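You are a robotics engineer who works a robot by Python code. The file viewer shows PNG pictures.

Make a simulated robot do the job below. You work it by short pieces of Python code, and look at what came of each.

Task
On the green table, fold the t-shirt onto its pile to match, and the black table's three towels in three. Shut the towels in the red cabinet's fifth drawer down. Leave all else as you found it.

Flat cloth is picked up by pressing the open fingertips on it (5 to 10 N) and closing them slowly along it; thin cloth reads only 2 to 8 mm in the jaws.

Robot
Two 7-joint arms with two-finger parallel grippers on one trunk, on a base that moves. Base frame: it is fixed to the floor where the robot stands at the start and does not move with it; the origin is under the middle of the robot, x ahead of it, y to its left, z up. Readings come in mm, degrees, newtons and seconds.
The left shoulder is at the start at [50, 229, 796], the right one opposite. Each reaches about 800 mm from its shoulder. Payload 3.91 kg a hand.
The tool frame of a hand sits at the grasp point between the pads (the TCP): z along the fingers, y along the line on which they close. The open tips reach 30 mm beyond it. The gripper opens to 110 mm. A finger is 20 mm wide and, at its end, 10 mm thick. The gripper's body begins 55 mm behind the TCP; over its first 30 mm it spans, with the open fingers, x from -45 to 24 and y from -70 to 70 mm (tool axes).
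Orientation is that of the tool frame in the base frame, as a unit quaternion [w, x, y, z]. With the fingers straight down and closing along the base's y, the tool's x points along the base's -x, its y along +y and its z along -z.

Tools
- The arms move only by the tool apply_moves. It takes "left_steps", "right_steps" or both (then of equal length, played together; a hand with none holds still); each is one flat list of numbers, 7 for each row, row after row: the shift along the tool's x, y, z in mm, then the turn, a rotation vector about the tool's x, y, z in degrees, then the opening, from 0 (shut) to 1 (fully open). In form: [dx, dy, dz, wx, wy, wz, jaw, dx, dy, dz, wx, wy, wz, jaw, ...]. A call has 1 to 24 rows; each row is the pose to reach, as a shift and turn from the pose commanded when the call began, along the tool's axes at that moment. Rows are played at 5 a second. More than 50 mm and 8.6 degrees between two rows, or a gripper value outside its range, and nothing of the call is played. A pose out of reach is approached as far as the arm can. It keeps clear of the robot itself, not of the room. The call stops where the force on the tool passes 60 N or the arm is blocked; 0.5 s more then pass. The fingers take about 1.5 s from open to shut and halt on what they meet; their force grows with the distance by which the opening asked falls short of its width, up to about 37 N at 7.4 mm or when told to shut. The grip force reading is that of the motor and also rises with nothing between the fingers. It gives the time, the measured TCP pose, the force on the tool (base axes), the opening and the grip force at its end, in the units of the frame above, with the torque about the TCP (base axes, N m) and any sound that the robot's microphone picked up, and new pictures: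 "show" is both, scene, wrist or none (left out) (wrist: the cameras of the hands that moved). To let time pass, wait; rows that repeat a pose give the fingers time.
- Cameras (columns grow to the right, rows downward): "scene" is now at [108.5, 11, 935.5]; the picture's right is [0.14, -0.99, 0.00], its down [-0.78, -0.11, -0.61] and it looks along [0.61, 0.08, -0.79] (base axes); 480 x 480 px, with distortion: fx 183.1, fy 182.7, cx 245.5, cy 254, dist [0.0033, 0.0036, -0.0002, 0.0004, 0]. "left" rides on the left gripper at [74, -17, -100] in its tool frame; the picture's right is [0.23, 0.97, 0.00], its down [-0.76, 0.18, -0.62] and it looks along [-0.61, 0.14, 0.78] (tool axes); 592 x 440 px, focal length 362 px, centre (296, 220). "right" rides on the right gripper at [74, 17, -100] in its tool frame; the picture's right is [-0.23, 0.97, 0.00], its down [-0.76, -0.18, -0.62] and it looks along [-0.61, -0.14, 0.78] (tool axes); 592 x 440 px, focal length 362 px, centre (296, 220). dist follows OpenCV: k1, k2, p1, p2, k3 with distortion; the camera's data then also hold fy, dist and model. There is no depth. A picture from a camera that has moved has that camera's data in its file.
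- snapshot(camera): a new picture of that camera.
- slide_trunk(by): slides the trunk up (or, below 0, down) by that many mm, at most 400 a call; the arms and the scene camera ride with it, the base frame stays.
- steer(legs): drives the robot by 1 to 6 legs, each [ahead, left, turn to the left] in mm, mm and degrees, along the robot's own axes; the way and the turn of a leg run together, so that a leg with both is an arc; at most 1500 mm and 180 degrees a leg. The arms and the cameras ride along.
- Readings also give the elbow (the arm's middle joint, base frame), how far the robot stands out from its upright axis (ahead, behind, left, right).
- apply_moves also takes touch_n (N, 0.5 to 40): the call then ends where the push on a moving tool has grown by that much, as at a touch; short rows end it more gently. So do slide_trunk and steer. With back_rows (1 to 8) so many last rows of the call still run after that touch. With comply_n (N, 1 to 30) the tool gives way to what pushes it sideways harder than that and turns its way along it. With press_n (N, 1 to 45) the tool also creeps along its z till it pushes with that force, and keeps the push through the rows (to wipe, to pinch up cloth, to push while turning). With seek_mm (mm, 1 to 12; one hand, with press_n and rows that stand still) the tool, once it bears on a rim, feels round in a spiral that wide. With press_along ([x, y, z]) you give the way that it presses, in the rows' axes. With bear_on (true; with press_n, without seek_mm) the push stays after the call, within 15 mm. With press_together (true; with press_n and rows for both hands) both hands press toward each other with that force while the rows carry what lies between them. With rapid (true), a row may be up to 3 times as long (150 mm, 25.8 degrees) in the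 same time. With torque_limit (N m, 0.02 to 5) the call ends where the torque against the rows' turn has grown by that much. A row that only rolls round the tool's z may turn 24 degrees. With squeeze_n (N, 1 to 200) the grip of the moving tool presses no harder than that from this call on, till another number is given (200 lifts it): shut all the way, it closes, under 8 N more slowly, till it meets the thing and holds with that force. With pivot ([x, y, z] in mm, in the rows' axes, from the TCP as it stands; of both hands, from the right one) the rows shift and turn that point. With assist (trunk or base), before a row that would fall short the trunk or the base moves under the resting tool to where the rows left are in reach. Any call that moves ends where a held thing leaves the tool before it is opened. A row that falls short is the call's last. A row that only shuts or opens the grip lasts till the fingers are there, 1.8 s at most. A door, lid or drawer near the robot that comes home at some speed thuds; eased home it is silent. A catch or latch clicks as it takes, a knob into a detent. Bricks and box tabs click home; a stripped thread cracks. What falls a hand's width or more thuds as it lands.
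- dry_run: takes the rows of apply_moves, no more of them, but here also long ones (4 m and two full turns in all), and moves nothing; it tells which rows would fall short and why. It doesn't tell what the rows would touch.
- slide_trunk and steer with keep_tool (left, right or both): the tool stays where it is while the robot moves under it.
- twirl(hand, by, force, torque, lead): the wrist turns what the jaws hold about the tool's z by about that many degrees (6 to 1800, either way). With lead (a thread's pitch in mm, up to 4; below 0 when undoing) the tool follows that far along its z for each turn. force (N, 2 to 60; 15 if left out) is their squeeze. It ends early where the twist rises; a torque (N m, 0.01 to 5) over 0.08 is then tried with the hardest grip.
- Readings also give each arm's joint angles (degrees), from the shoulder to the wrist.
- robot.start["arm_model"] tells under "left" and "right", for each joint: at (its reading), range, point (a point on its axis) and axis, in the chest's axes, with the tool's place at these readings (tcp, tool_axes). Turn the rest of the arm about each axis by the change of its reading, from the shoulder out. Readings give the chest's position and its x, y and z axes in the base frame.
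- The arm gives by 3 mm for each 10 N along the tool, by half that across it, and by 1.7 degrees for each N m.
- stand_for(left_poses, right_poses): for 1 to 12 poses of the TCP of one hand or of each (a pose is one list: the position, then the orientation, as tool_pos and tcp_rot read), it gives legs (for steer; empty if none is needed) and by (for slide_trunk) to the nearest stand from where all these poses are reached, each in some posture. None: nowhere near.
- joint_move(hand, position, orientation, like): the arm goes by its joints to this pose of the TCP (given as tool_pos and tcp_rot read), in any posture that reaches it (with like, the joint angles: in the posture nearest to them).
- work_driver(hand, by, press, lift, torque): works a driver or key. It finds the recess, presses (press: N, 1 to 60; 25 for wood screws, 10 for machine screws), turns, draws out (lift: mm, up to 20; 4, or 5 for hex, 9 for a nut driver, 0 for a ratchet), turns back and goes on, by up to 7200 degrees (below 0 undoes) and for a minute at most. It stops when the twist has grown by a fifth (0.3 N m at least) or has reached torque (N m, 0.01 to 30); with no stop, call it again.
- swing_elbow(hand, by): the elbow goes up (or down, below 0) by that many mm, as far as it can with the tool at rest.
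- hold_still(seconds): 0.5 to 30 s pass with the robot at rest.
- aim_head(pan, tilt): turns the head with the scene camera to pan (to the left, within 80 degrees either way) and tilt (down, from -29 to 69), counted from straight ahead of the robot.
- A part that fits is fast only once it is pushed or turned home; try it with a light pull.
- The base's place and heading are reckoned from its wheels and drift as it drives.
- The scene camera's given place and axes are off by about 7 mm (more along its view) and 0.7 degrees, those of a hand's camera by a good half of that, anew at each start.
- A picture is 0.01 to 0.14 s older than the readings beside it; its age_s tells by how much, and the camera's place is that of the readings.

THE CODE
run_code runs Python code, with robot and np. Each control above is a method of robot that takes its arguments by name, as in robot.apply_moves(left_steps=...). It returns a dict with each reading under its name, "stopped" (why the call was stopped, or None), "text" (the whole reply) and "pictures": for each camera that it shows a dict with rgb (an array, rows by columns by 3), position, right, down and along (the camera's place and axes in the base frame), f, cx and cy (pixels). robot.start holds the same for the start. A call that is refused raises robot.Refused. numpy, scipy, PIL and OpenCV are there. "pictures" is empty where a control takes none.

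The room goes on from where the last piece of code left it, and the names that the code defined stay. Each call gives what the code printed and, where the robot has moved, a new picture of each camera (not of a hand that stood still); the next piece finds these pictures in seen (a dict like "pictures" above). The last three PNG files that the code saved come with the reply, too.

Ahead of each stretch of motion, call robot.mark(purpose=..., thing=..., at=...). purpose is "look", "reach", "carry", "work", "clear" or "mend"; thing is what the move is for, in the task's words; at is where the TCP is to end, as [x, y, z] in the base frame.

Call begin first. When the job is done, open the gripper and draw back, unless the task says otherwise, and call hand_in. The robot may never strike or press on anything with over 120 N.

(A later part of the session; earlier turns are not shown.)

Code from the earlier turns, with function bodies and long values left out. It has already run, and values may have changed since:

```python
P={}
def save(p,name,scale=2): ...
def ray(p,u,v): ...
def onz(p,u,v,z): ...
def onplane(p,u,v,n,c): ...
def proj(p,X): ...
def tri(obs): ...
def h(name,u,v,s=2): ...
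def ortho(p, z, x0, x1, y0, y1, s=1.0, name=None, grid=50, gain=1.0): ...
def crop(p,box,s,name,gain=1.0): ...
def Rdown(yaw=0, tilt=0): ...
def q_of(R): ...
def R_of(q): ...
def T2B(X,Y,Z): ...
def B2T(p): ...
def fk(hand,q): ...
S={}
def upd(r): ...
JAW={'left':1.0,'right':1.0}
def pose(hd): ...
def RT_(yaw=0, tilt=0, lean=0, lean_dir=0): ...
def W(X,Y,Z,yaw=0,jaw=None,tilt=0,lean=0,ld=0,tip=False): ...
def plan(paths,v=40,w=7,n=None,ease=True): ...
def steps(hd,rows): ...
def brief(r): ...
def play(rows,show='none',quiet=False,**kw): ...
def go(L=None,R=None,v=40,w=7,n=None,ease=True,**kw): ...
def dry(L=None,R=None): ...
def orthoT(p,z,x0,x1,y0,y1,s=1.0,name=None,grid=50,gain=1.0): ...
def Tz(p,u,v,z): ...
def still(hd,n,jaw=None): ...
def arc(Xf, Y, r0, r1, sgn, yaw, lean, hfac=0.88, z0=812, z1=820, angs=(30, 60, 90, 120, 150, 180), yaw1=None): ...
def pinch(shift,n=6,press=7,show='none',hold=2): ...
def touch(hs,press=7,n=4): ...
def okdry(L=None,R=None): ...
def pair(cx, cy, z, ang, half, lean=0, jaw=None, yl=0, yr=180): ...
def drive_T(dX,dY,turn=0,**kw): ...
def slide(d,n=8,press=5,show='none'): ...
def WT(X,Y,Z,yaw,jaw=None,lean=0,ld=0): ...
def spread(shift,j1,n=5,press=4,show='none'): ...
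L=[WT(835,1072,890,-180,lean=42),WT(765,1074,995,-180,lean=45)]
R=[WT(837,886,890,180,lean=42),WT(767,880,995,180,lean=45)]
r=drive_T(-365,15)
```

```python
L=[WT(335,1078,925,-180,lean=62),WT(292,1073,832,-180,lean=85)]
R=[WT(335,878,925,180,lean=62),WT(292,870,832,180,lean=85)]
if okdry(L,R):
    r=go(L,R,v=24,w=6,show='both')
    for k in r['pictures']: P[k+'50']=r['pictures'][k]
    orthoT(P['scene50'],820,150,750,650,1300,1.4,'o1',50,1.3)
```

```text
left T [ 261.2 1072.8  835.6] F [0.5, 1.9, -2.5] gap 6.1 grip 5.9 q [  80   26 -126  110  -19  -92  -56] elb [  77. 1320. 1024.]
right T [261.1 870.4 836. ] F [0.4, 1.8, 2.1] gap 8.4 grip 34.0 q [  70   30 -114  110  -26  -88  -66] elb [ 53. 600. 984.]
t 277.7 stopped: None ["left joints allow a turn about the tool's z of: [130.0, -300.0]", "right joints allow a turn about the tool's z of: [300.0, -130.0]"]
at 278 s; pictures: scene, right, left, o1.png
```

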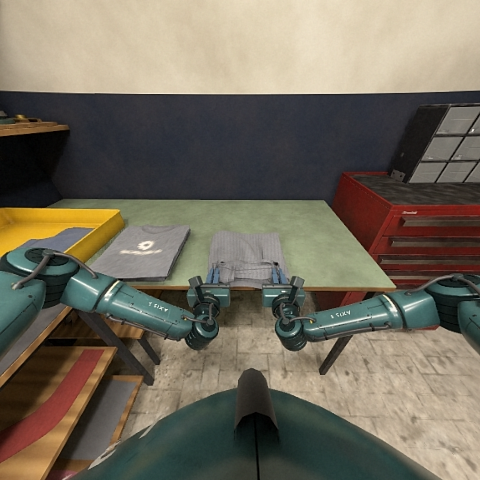

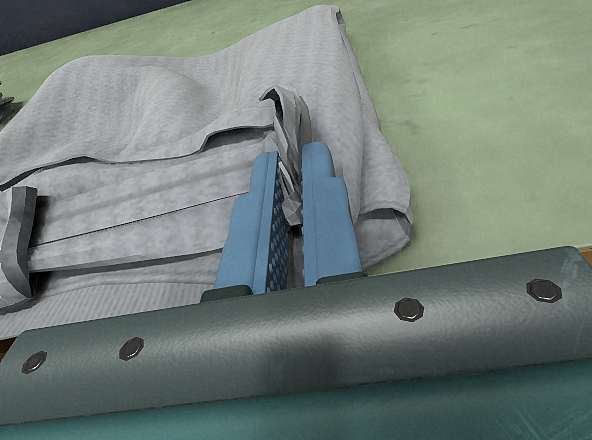

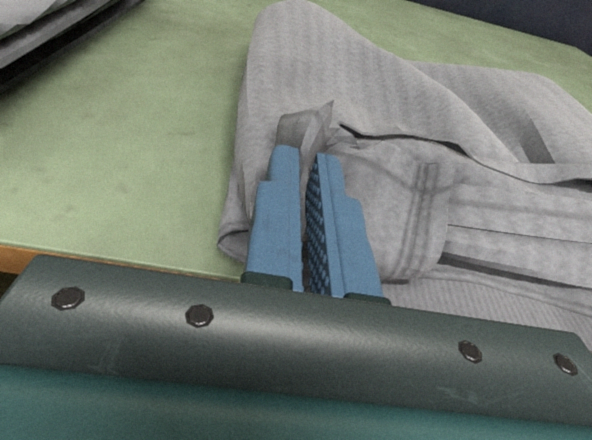

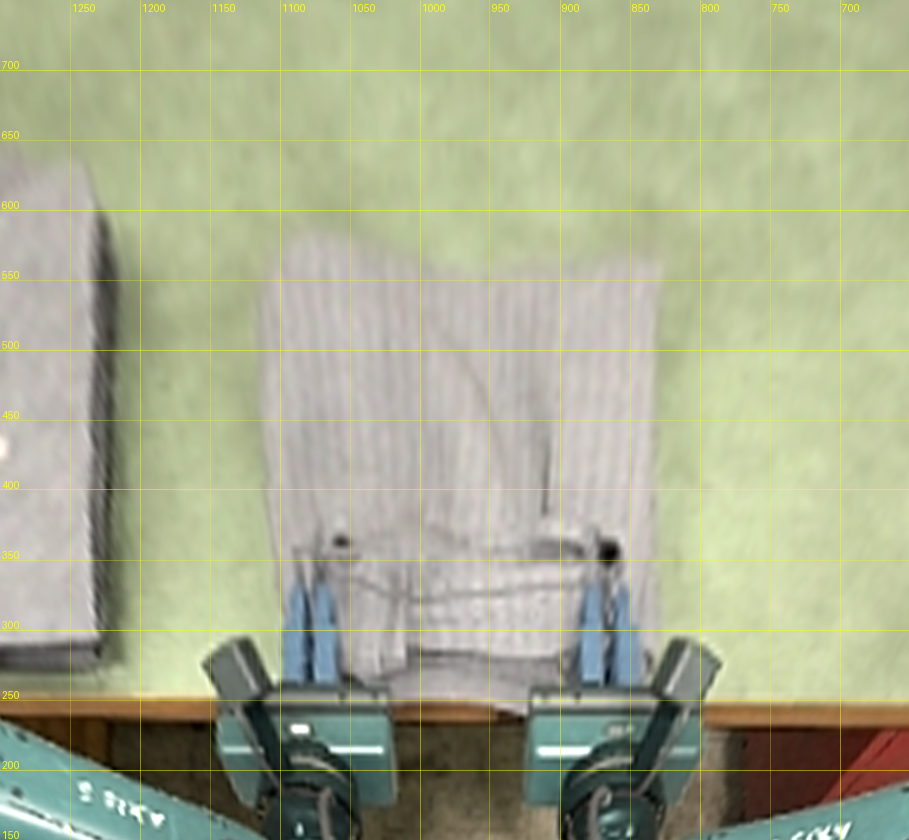

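```python
L=[WT(320,1073,862,-180,lean=80),WT(355,1073,845,-180,lean=75)]
R=[WT(320,870,862,180,lean=80),WT(355,870,845,180,lean=75)]
r=go(L,R,v=20)
L=[WT(354,1073,845,-180,0.17,lean=75),WT(300,1073,842,-180,0.17,lean=75),WT(262,1073,838,-180,0.3,lean=70),WT(240,1073,880,-180,0.33,lean=45)]
R=[WT(354,870,845,180,0.2,lean=75),WT(300,870,842,180,0.2,lean=75),WT(262,870,838,180,0.33,lean=70),WT(240,870,880,180,0.33,lean=45)]
if okdry(L,R):
    r=go(L,R,v=16,w=6,show='both')
    for k in r['pictures']: P[k+'51']=r['pictures'][k]
    orthoT(P['scene51'],820,150,750,650,1300,1.4,'o1',50,1.3)
    crop(P['scene51'],(170,200,330,320),6,'c1',1.1)
```

```text
left T [ 327.9 1073.9  851.8] F [0.1, 1.9, -3.2] gap 5.7 grip 4.3 q [  86   27 -120  102   -3  -75  -63] elb [  80. 1323. 1053.]
right T [325.8 870.  851.5] F [-0.7, 1.1, 0.9] gap 8.4 grip 34.1 q [  76   30 -107  103   -8  -74  -73] elb [  63.  602. 1011.]
t 280.3 stopped: None ["left joints allow a turn about the tool's z of: [130.0, -320.0]", "right joints allow a turn about the tool's z of: [280.0, -130.0]"]
left T [ 218.7 1073.2  901.4] F [0.3, 1.5, -1.7] gap 35.7 grip 0.1 q [  98   35 -109  125   42  -78  -80] elb [  60. 1362. 1116.]
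right T [220.6 869.  901.1] F [0.3, 0.3, -0.1] gap 36.5 grip 0.0 q [ 86  37 -95 124  38 -85 -89] elb [  53.  570. 1062.]
t 284.1 stopped: None ["left joints allow a turn about the tool's z of: [120.0, -330.0]", "right joints allow a turn about the tool's z of: [300.0, -120.0]"]
at 284 s; pictures: scene, right, left, o1.png, c1.png
```

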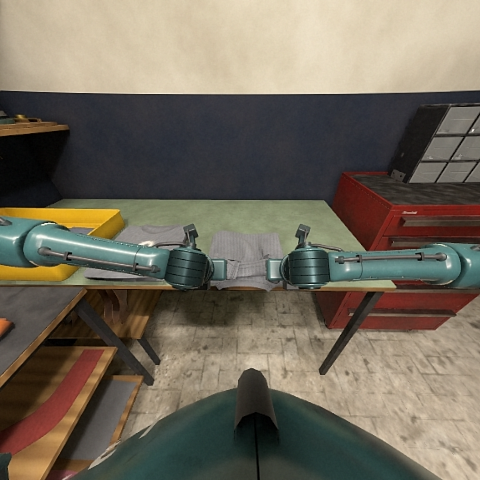

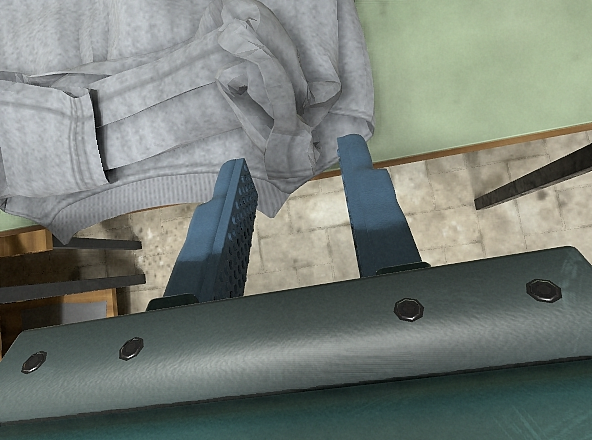

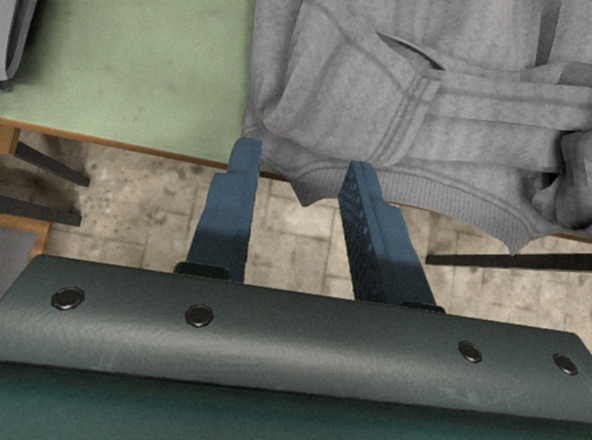

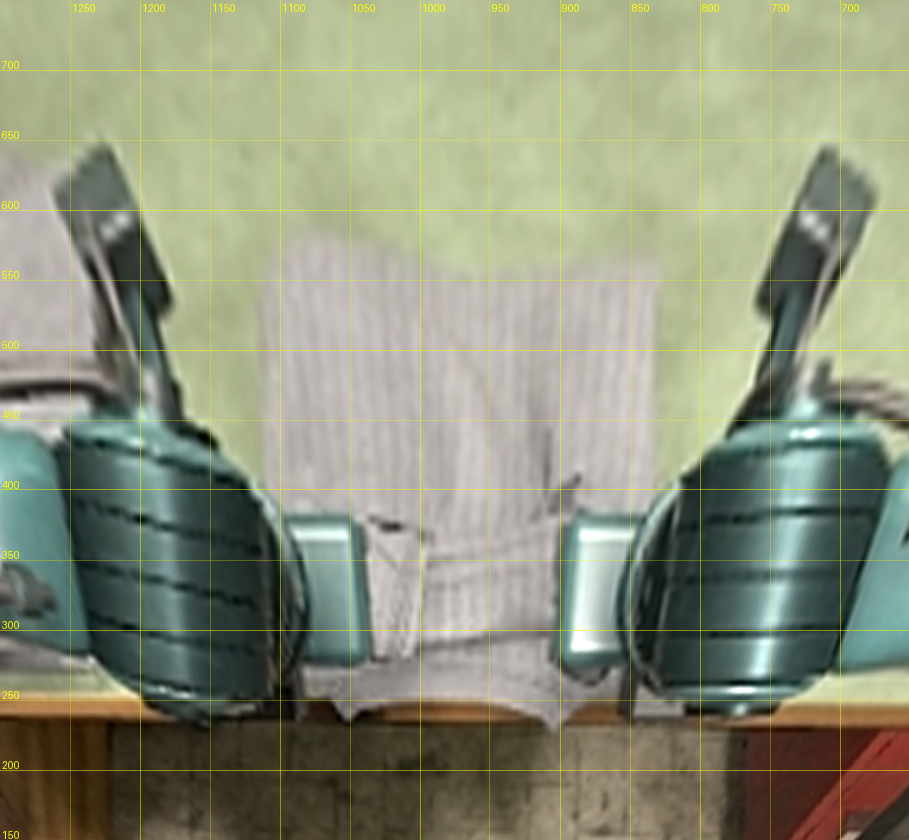

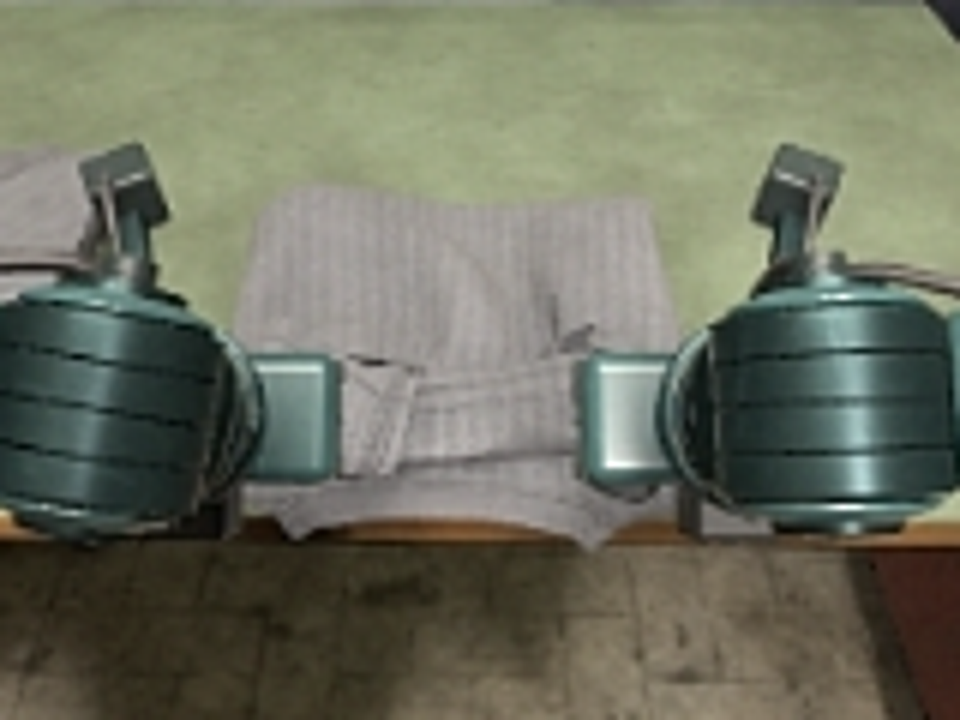

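```python
crop(P['left51'],(230,0,592,270),3,'c1',1.1); crop(P['right51'],(0,0,400,270),3,'c2',1.1)
for nm,a,b in [('flap corner',(440,69),(96,90)),('flap near',(398,163),(108,182)),('neck L',(304,206),(66,246)),('neck R',(513,255),(270,217))]:
    X,e=tri([h('left51',*a,1),h('right51',*b,1)]); print(nm,B2T(X),e)
X,e=tri([h('left50',282,2,1),h('right50',85,57,1)]); print('crease L',B2T(X),e)
```

```text
flap corner [327.5 990.  832. ] [1.3, 1.3]
flap near [ 272.9 1000.8  813.7] [0.5, 0.5]
neck L [ 239.  1052.8  793.8] [1.3, 1.3]
neck R [231.6 901.3 797.4] [1.9, 1.9]
crease L [ 557.7 1089.5  831.6] [2.1, 2.1]
at 284 s; pictures: c1.png, c2.png
```

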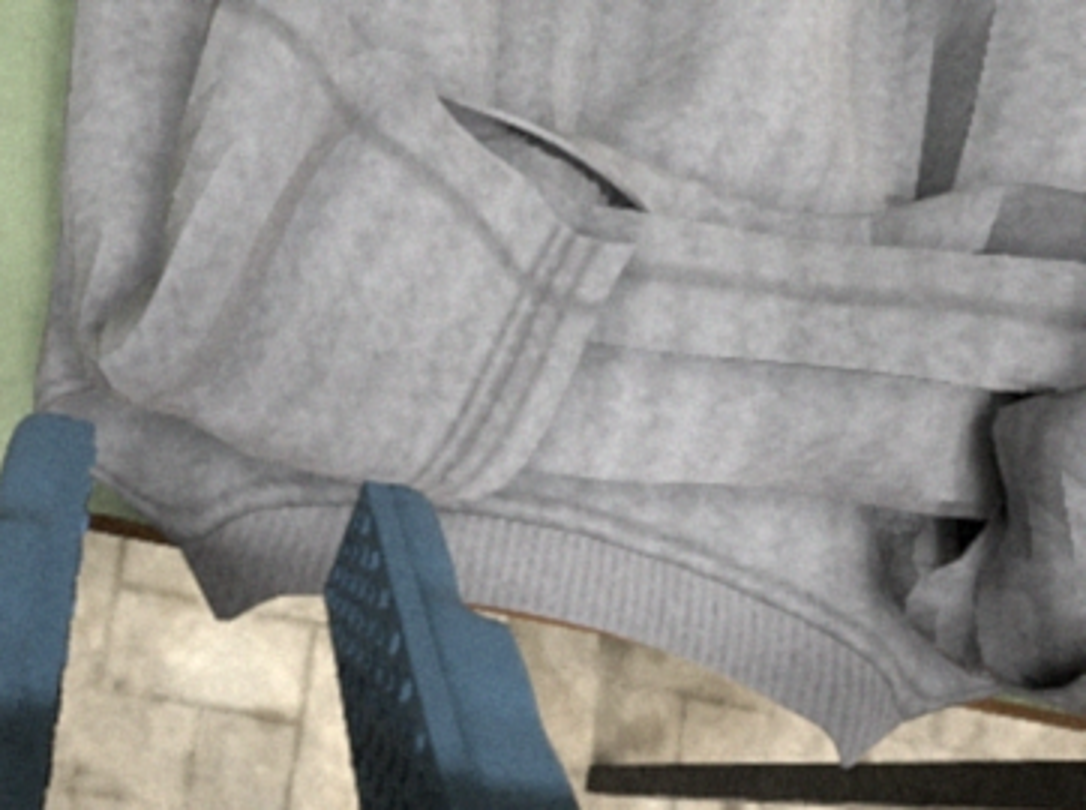

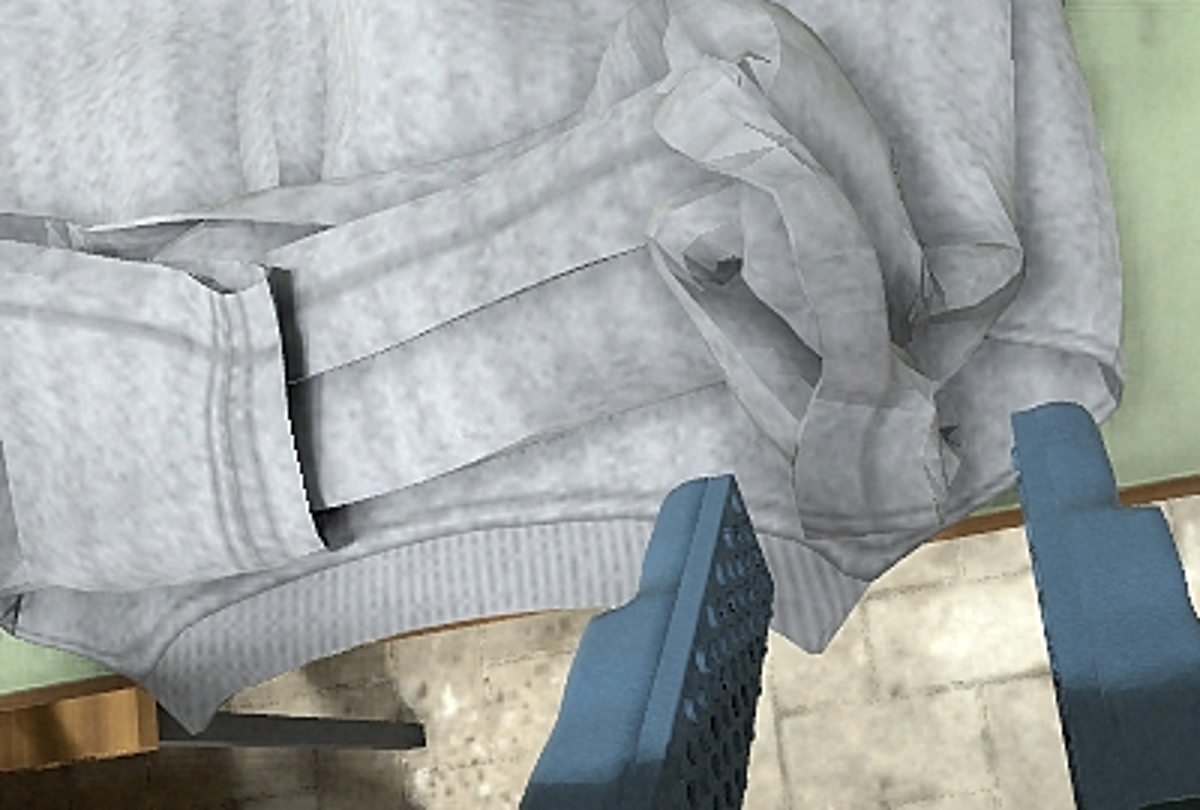

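```python
robot.mark(purpose='mend',thing='slide the t-shirt to the table edge and straighten its hem',at=list(T2B(360,1070,845)))
r=drive_T(190,0) if False else None
L=[WT(330,1072,890,-180,0.3,lean=30),WT(415,1072,850,-180,0.3,lean=30),WT(420,1072,822,-180,0.3,lean=30)]
R=[WT(330,862,890,180,0.3,lean=30),WT(415,862,850,180,0.3,lean=30),WT(420,862,822,180,0.3,lean=30)]
if okdry(L,R):
    r=go(L,R,v=30)
    r=touch(['left','right'],press=6,n=6)
    r=slide({'left':(-42,0),'right':(-42,0)},n=6,press=6)
    r=go([WT(375,1072,900,-180,0.3,lean=30)],[WT(375,862,900,180,0.3,lean=30)],show='both')
    for k in r['pictures']: P[k+'52']=r['pictures'][k]
    crop(P['scene52'],(170,200,330,320),6,'c1',1.1)
```

```text
left T [ 404.8 1072.1  848.5] F [0.4, 1.1, -0.6] gap 32.7 grip 0.1 q [  90   18 -104   66   70  -58 -122] elb [  97. 1276. 1078.]
right T [404.6 862.5 848.9] F [0.2, 0.2, 0.8] gap 33.4 grip 0.1 q [  83   20  -91   67   61  -64 -126] elb [  92.  657. 1046.]
t 286.9 stopped: None ["left joints allow a turn about the tool's z of: [50.0, -340.0]", "right joints allow a turn about the tool's z of: [350.0, -50.0]"]
left T [ 411.9 1072.3  836.9] F [-1.4, 1.5, 3.2] gap 32.7 grip 0.0 q [  88   16 -104   62   70  -57 -124] elb [  99. 1268. 1069.]
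right T [408.6 862.4 842.7] F [-0.5, 0.3, 1.8] gap 30.8 grip 0.4 q [  82   19  -91   65   61  -64 -127] elb [  93.  661. 1042.]
t 288.9 stopped: None ["left joints allow a turn about the tool's z of: [50.0, -340.0]", "right joints allow a turn about the tool's z of: [350.0, -50.0]"]
left T [ 379.3 1071.1  835.1] F [4.5, 0.9, 13.9] gap 32.7 grip 0.1 q [  89   21 -105   75   64  -58 -115] elb [  93. 1293. 1073.]
right T [375.4 863.2 837.7] F [3.8, -0.2, 12.2] gap 33.4 grip 0.1 q [  81   24  -92   76   56  -65 -119] elb [  84.  636. 1039.]
t 290.7 stopped: None ["left joints allow a turn about the tool's z of: [60.0, -340.0]", "right joints allow a turn about the tool's z of: [350.0, -60.0]"]
left T [ 359.9 1072.5  916.7] F [0.1, 0.9, -1.0] gap 32.7 grip 0.0 q [  97   24 -100   81   72  -69 -118] elb [  86. 1309. 1114.]
right T [360.6 862.2 918.4] F [0.2, 0.2, -0.1] gap 33.4 grip 0.0 q [  89   26  -88   82   64  -76 -121] elb [  84.  626. 1078.]
t 292.2 stopped: None ["left joints allow a turn about the tool's z of: [50.0, -340.0]", "right joints allow a turn about the tool's z of: [350.0, -50.0]"]
at 292 s; pictures: scene, right, left, c1.png
```

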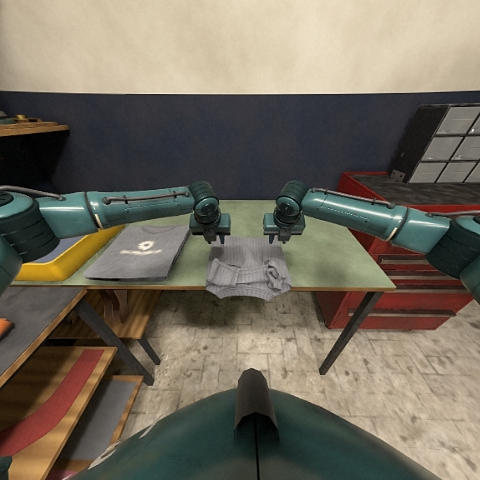

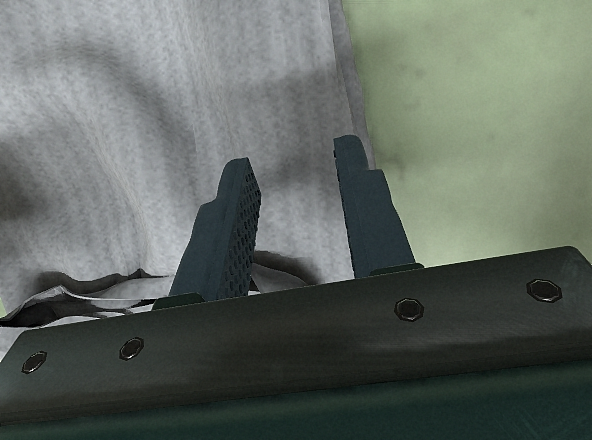

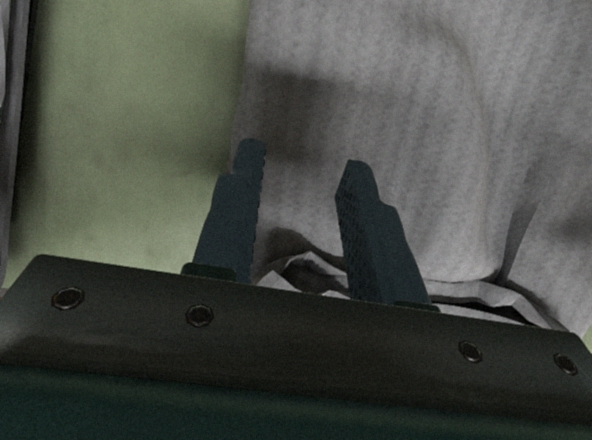

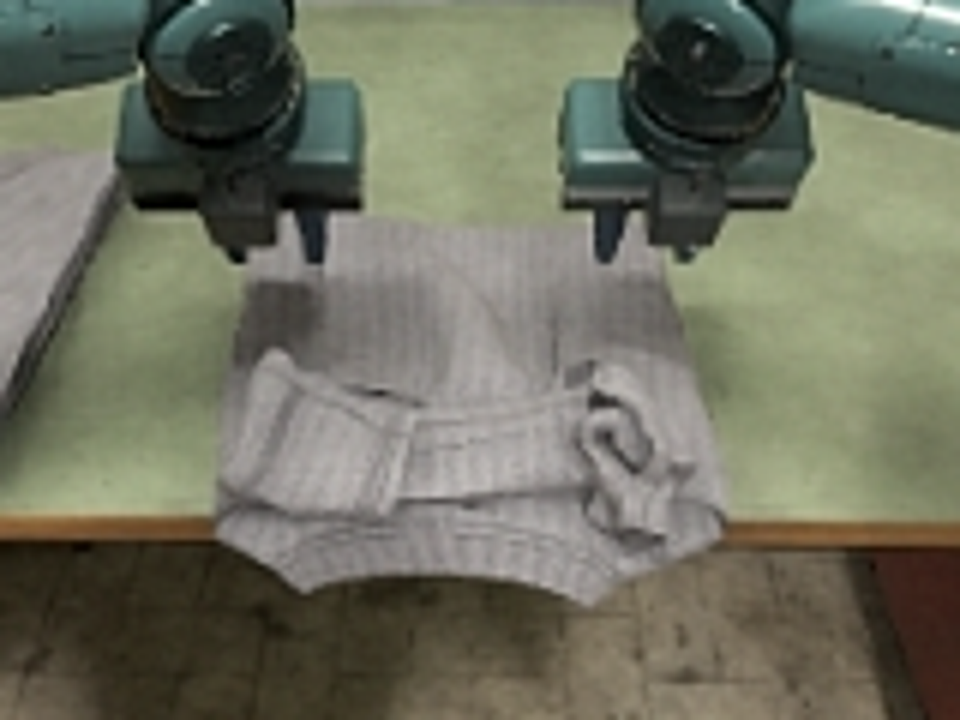

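```python
L=[WT(310,1040,895,-135,lean=15),WT(272,1008,872,-90,0.28)]
R=[WT(300,868,900,135,lean=15),WT(238,880,885,90,0.35)]
if okdry(L,R):
    r=go(L,R,show='both')
    for k in r['pictures']: P[k+'53']=r['pictures'][k]
    orthoT(P['left53'],825,170,400,880,1120,3.5,'o2',25,1.5)
    orthoT(P['right53'],835,140,370,790,1030,3.5,'o3',25,1.3)
```

```text
left T [ 272.1 1007.6  901.8] F [-0.2, 0.1, 0.0] gap 32.7 grip 0.1 q [ 92  14 -92  73  93 -89 -31] elb [ 101. 1256. 1096.]
right T [238.2 879.4 915.1] F [0.3, 0.0, 0.2] gap 36.5 grip 0.0 q [  83   25  -76   89   84 -100  -28] elb [  83.  627. 1054.]
t 295.8 stopped: None ["left joints allow a turn about the tool's z of: [140.0, -200.0]", "right joints allow a turn about the tool's z of: [200.0, -140.0]"]
at 296 s; pictures: scene, right, left, o2.png, o3.png
```

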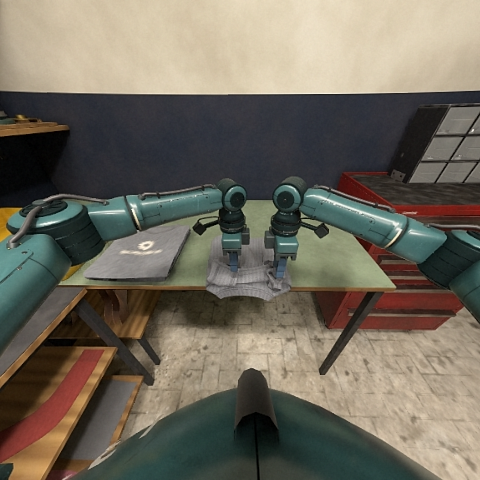

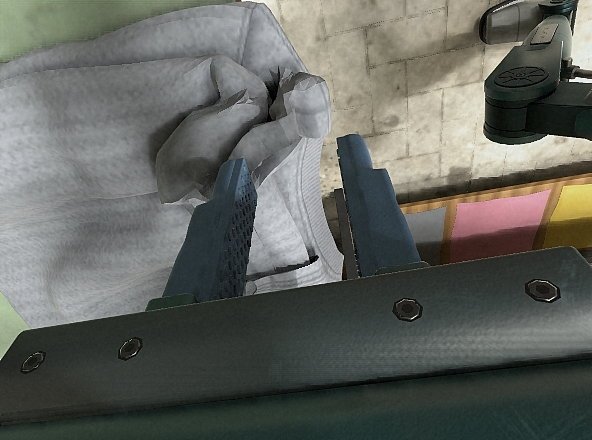

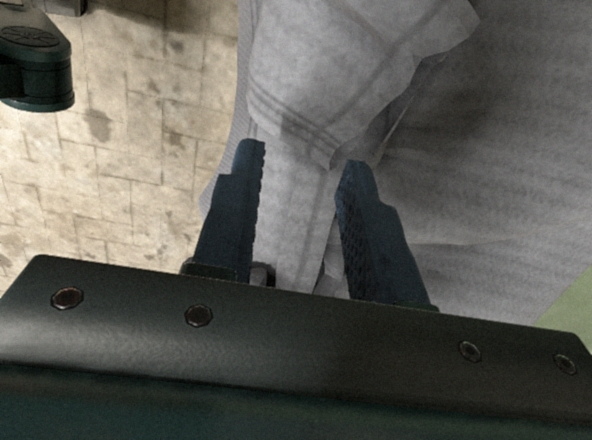

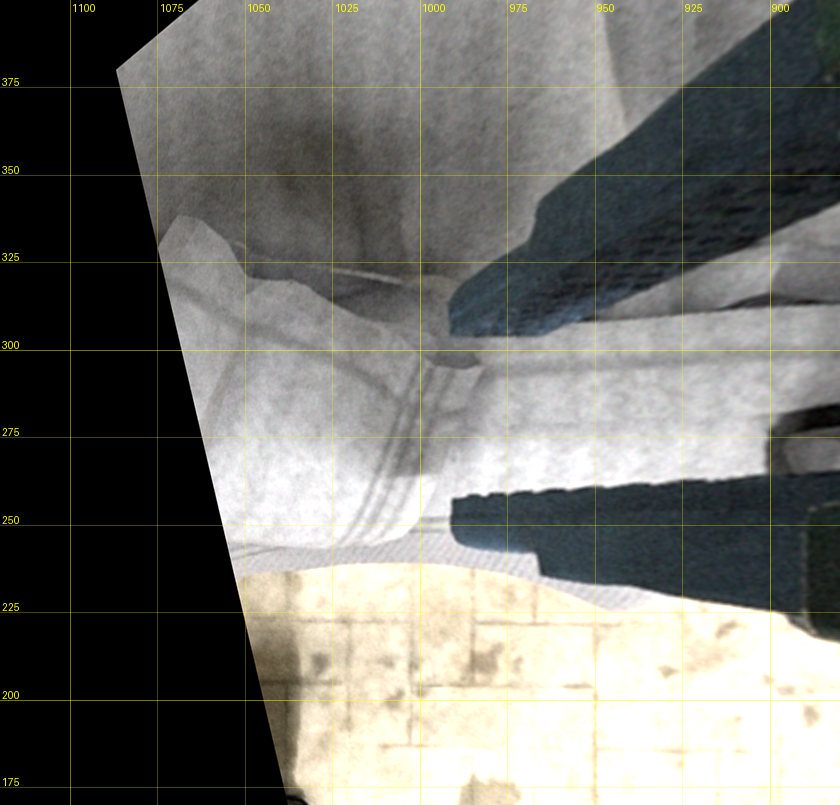

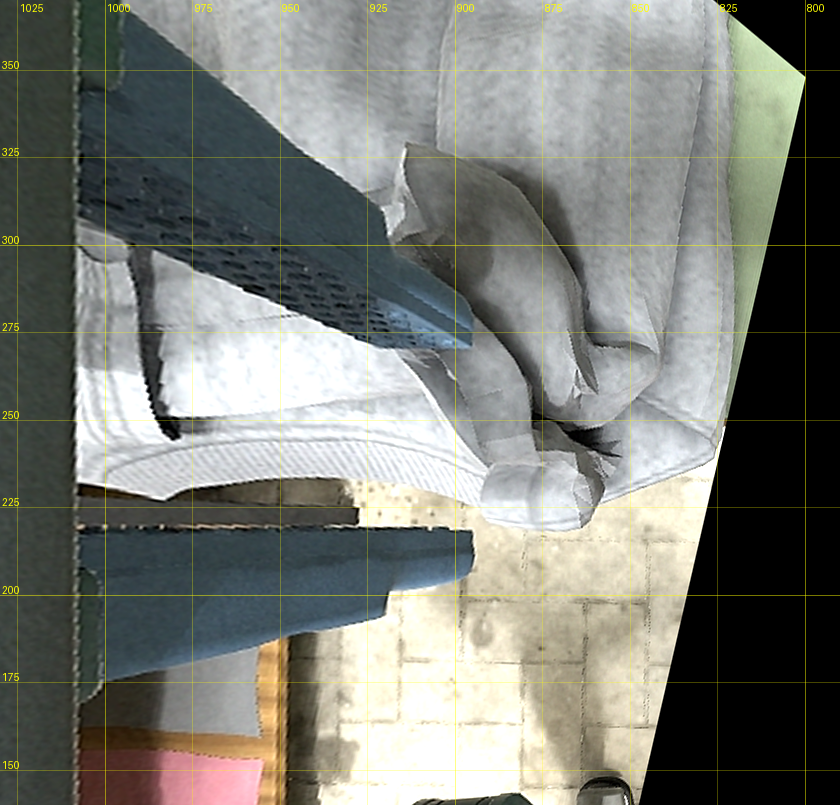

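```python
X,e=tri([h('right53',316,118,1),h('scene52',276.5,288.6,1)]); print(B2T(X),e)
a=h('right51',268,178,1); pa=dict(a[0]); pa['position']=np.array(pa['position'])+T2B(-36,0,0)
X,e=tri([(pa,268,178),h('right53',328,135,1)]); print(B2T(X),e)
a=h('left51',440,69,1); pa=dict(a[0]); pa['position']=np.array(pa['position'])+T2B(-36,0,0)
X,e=tri([(pa,440,69),h('left53',329,168,1)]); print(B2T(X),e)
X,e=tri([h('right53',316,262,1),h('left53',250,122,1)]); print(B2T(X),e)
```

```text
[226.5 881.4 834.8] [0.5, 0.5]
[219.8 896.2 821.7] [3.7, 3.7]
[293.9 988.1 831.5] [1.1, 1.1]
[248.4 998.7 821.7] [0.3, 0.3]
at 296 s; pictures: none, as the robot has not moved
```

```python
def shut(hs,n=4,hold=3,**kw):
    # close the fingers; a hair of travel keeps the rows at their normal pace
    rows={}
    for hd in hs:
        p,R0=pose(hd); js=list(np.linspace(JAW[hd],0.14,n+1)[1:]) if JAW[hd]>0.2 else []
        js+=[0.0]*hold
        rows[hd]=[(p+R0[:,0]*0.6*((i%2)*2-1),R0,j) for i,j in enumerate(js)]
    return play(rows,**kw)
L=[WT(273,1009,850,-90,0.25),WT(273,1009,822,-90,0.25)]
R=[WT(228,880,868,30,0.45),WT(227,880,817,0,0.45)]
if okdry(L,R):
    r=go(L,R,v=25)
    r=shut(['left','right'],show='wrist')
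    save(r['pictures']['left'],'c1',1); save(r['pictures']['right'],'c2',1)
    r=go([WT(285,1025,890,-90)],[WT(250,870,890,20)],v=20)
```

```text
left T [ 272.9 1009.4  852.1] F [-0.2, 0.3, 0.6] gap 26.6 grip 0.2 q [ 88  14 -95  72  90 -84 -31] elb [ 102. 1255. 1073.]
right T [227.5 880.2 846.4] F [0.3, 0.1, 0.2] gap 48.6 grip 0.0 q [ 74  26 -77  91  75 -96  63] elb [  73.  625. 1009.]
t 299.2 stopped: None ["left joints allow a turn about the tool's z of: [140.0, -200.0]", "right joints allow a turn about the tool's z of: [110.0, -230.0]"]
left T [ 272.7 1009.2  852.6] F [-0.3, 0.6, 0.4] gap 2.3 grip 36.3 q [ 88  14 -95  72  90 -84 -31] elb [ 102. 1255. 1073.]
right T [227.  880.3 847.3] F [0.3, 0.2, 0.1] gap 3.4 grip 37.5 q [ 74  26 -76  91  75 -97  63] elb [  73.  625. 1009.]
t 301.0 stopped: None ["left joints allow a turn about the tool's z of: [140.0, -200.0]", "right joints allow a turn about the tool's z of: [110.0, -230.0]"]
left T [ 285.2 1024.5  919.3] F [0.1, 0.3, 0.0] gap 2.3 grip 35.9 q [ 94  15 -92  71  95 -90 -34] elb [ 100. 1261. 1107.]
right T [250.8 869.  919.4] F [0.1, 0.2, -0.2] gap 3.4 grip 36.6 q [  82   26  -74   86   82 -102   39] elb [  82.  626. 1051.]
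t 303.1 stopped: None ["left joints allow a turn about the tool's z of: [130.0, -210.0]", "right joints allow a turn about the tool's z of: [130.0, -210.0]"]
at 303 s; pictures: scene, right, left, c1.png, c2.png
```

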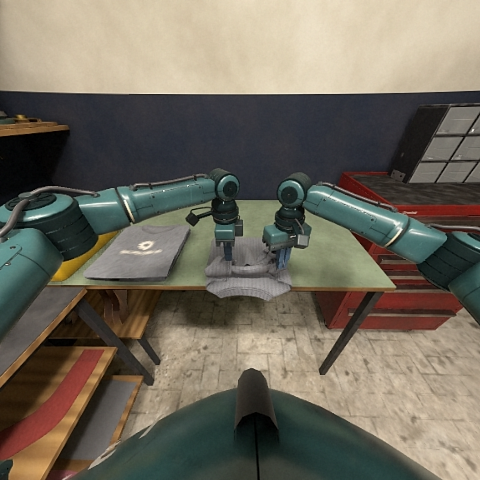

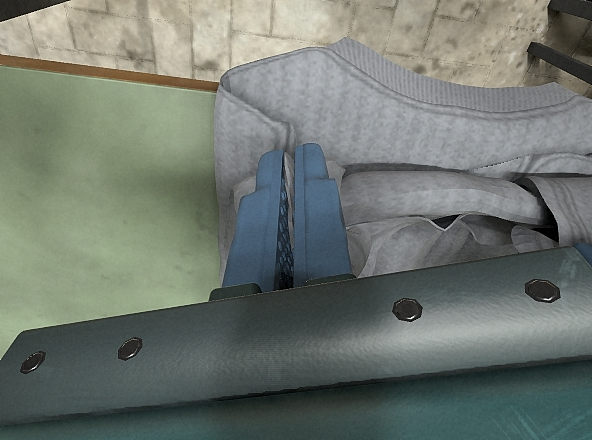

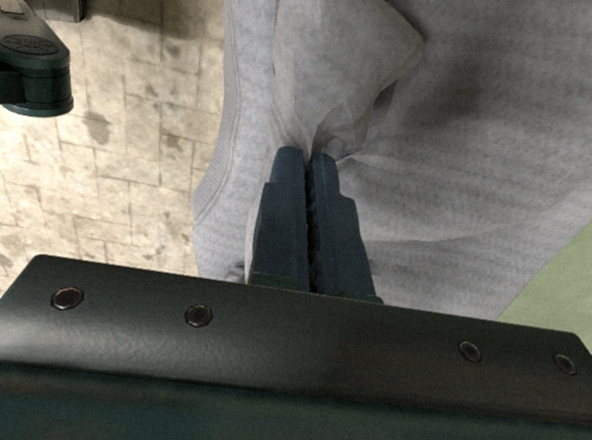

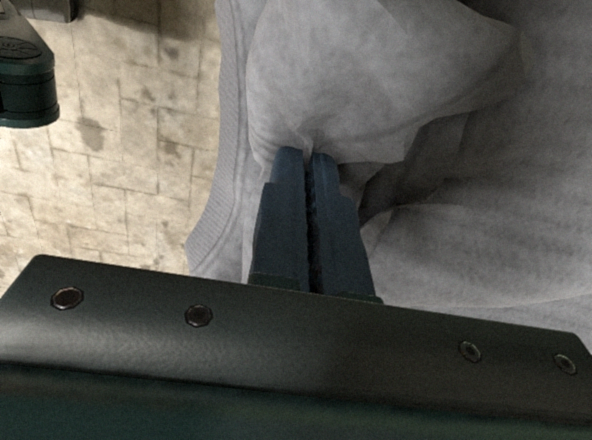

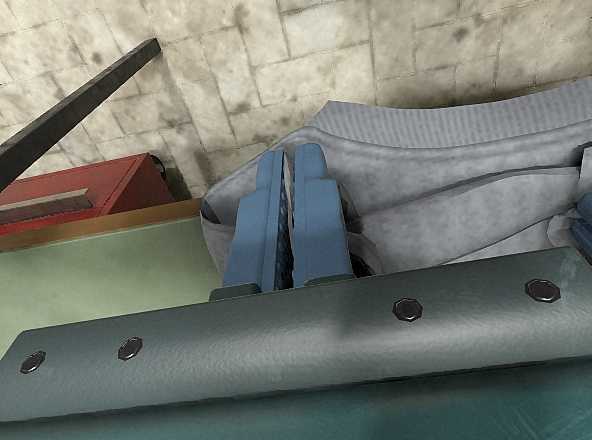

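```python
L=[WT(340,1090,985,-90,lean=10),WT(420,1170,1075,-90,lean=25)]
R=[WT(330,835,985,60,lean=10),WT(420,766,1075,90,lean=25)]
if okdry(L,R):
    r=go(L,R,v=25,show='both')
    for k in r['pictures']: P[k+'54']=r['pictures'][k]
    crop(P['scene54'],(130,130,370,320),4.5,'c1',1.1)
```

```text
left T [ 406.2 1169.4 1103.4] F [-0.4, 0.5, -0.8] gap 2.3 grip 36.1 q [109  23 -88  53  85 -87 -60] elb [  74. 1302. 1180.]
right T [ 406.3  766.  1103.2] F [0.3, 0.3, -0.3] gap 3.0 grip 36.8 q [103  23 -74  54  74 -92 -61] elb [  80.  639. 1155.]
t 306.4 stopped: None ["left joints allow a turn about the tool's z of: [110.0, -230.0]", "right joints allow a turn about the tool's z of: [240.0, -110.0]"]
at 307 s; pictures: scene, right, left, c1.png
```

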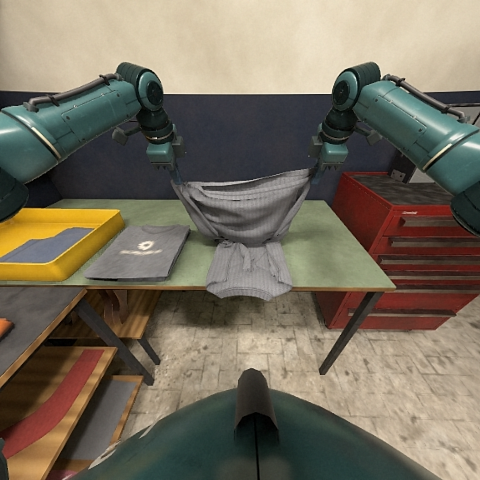

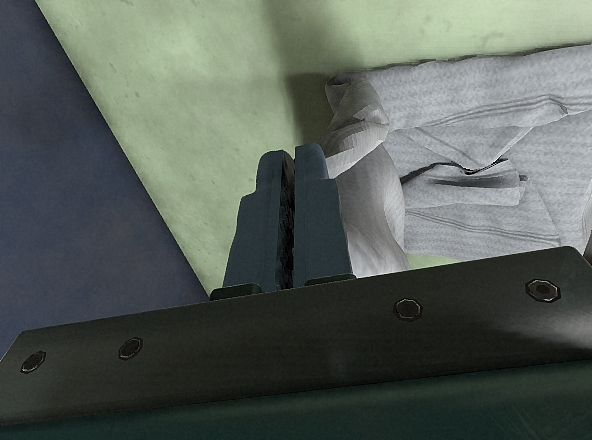

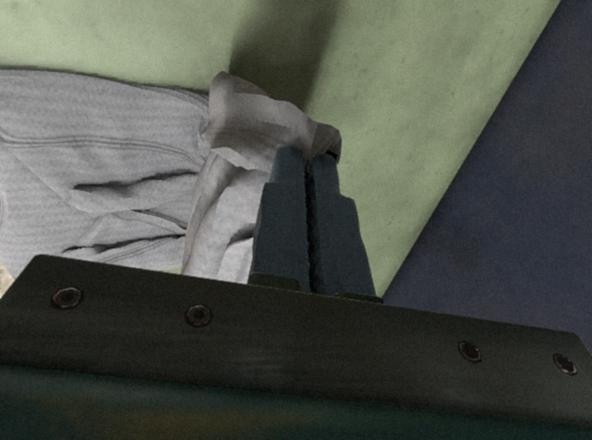

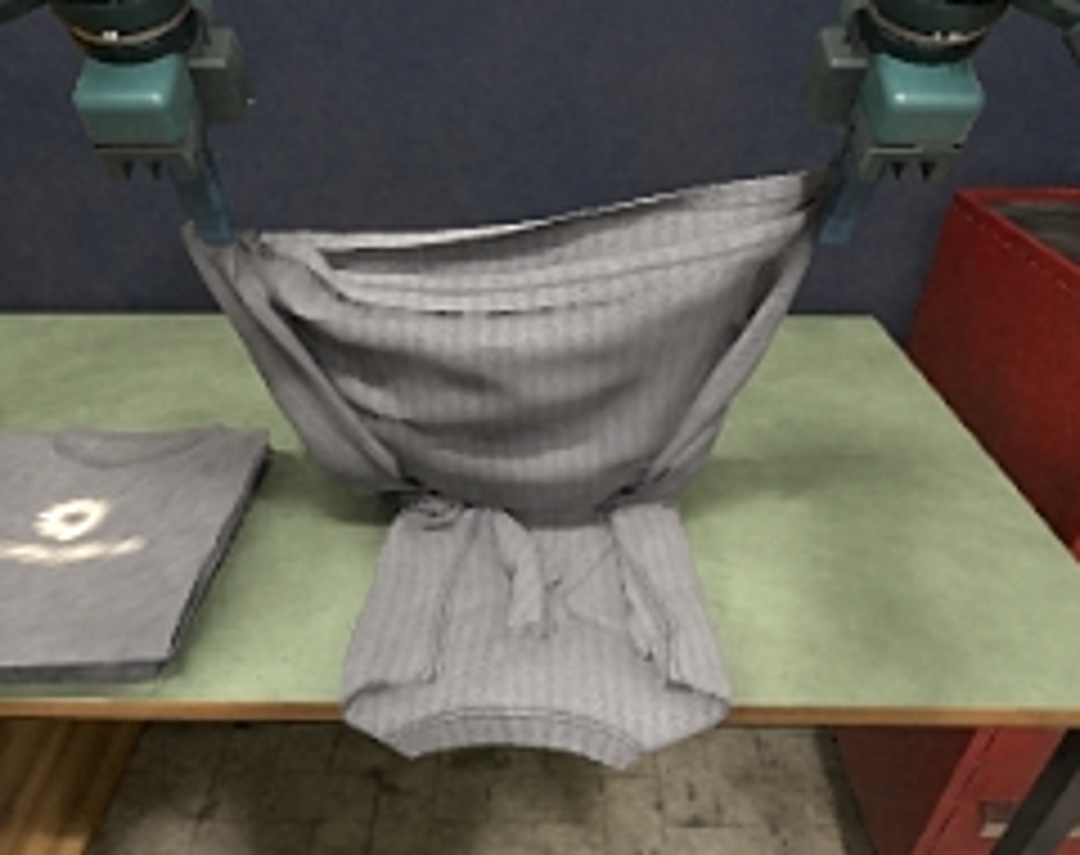

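```python
L=[WT(450,1188,1112,-90,lean=30)]
R=[WT(450,748,1112,90,lean=30)]
if okdry(L,R):
    r=go(L,R,v=15,show='both')
    for k in r['pictures']: P[k+'55']=r['pictures'][k]
    crop(P['scene55'],(130,130,370,320),4.5,'c1',1.1)
```

```text
left T [ 434.1 1187.9 1138.1] F [0.0, 0.4, -1.3] gap 2.3 grip 35.8 q [110  19 -86  41  84 -84 -68] elb [  77. 1282. 1191.]
right T [ 435.7  749.4 1138.3] F [0.4, 0.9, -0.2] gap 3.0 grip 37.6 q [106  18 -73  39  72 -88 -70] elb [  82.  665. 1175.]
t 309.1 stopped: None ["left joints allow a turn about the tool's z of: [100.0, -240.0]", "right joints allow a turn about the tool's z of: [240.0, -100.0]"]
at 309 s; pictures: scene, right, left, c1.png
```

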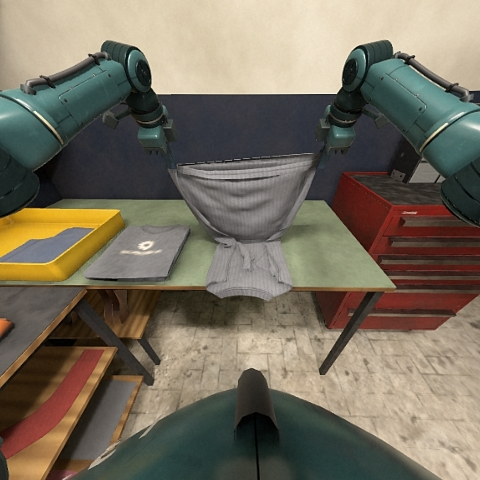

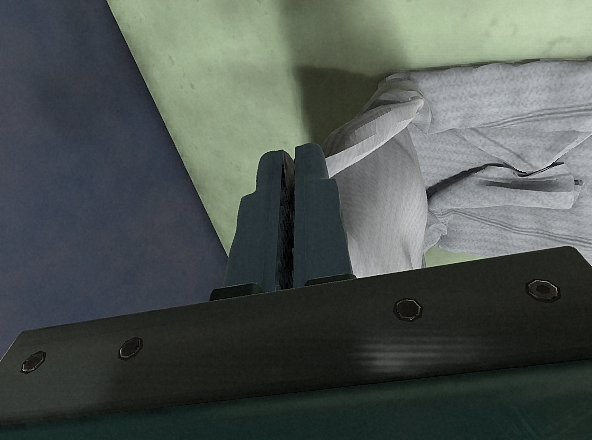

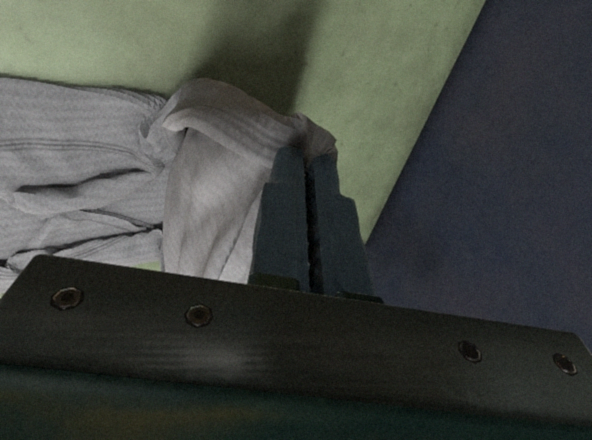

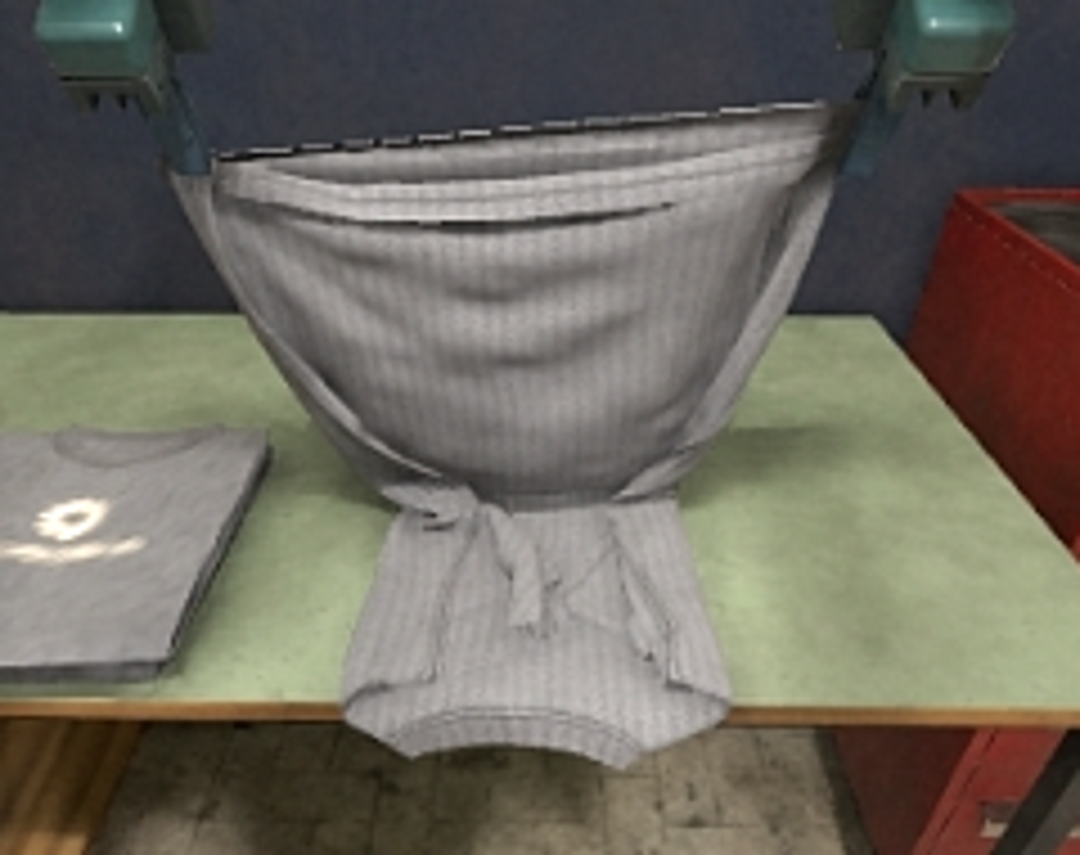

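```python
print(S['clock'],B2T(pose('left')[0]),B2T(pose('right')[0]),S['left_finger_gap'],S['right_finger_gap'])
r=drive_T(175,0)
r=go([WT(595,1188,995,-90,lean=35)],[WT(595,750,995,90,lean=35)],v=25)
r=drive_T(183,0)
L=[WT(822,1186,900,-90,lean=40),WT(842,1186,830,-90,lean=44)]
R=[WT(822,750,900,90,lean=40),WT(842,750,830,90,lean=44)]
if okdry(L,R):
    r=go(L,R,v=22,show='both')
    for k in r['pictures']: P[k+'56']=r['pictures'][k]
    orthoT(P['scene56'],812,250,950,650,1300,1.4,'o1',50,1.3)
```

```text
309.1 [ 434.1 1187.9 1138.1] [ 435.7  749.4 1138.3] 2.3 3.0
left T [ 607.9 1186.5 1137.8] F [-0.2, 0.2, -1.5] gap 2.3 grip 36.5 q [110  19 -86  41  84 -84 -68] elb [ 250. 1282. 1191.]
right T [ 608.5  747.6 1137.2] F [0.4, 1.0, -0.4] gap 3.0 grip 37.1 q [106  18 -73  39  72 -88 -70] elb [ 256.  665. 1175.]
t 312.1 stopped: None []
base T [ -81.6  968.2 1084.2] heading T -0.20000000000000018 [720.0, 300.0, 370.0, 370.0]
left T [ 576.5 1187.9 1019.9] F [0.1, 0.6, -1.3] gap 2.3 grip 36.3 q [100  36 -90  76  74 -71 -47] elb [ 229. 1366. 1133.]
right T [ 577.1  750.6 1021. ] F [0.2, 0.8, -0.3] gap 3.0 grip 36.8 q [ 92  35 -76  75  65 -78 -50] elb [ 234.  580. 1098.]
t 314.9 stopped: None ["left joints allow a turn about the tool's z of: [120.0, -280.0]", "right joints allow a turn about the tool's z of: [280.0, -120.0]"]
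left T [ 757.9 1188.4 1019.9] F [-0.1, 0.7, -1.5] gap 2.3 grip 36.4 q [100  36 -90  76  74 -71 -47] elb [ 410. 1367. 1133.]
right T [ 757.7  750.8 1020.8] F [0.2, 0.7, -0.3] gap 3.0 grip 37.0 q [ 92  35 -76  75  65 -78 -51] elb [ 414.  581. 1098.]
t 316.9 stopped: None []
base T [ 102.3  976.5 1085.4] heading T -0.10000000000000009 [680.0, 300.0, 460.0, 460.0]
left T [ 821.8 1185.7  852. ] F [-0.2, 1.2, -1.4] gap 2.3 grip 36.1 q [ 83  28 -96  60  57 -44 -40] elb [ 433. 1329. 1049.]
right T [821.9 750.5 851.1] F [0.2, 0.6, -0.1] gap 3.0 grip 36.8 q [ 75  28 -80  60  49 -50 -48] elb [ 425.  614. 1016.]
t 319.7 stopped: None ["left joints allow a turn about the tool's z of: [140.0, -280.0]", "right joints allow a turn about the tool's z of: [280.0, -140.0]"]
at 320 s; pictures: scene, right, left, o1.png
```

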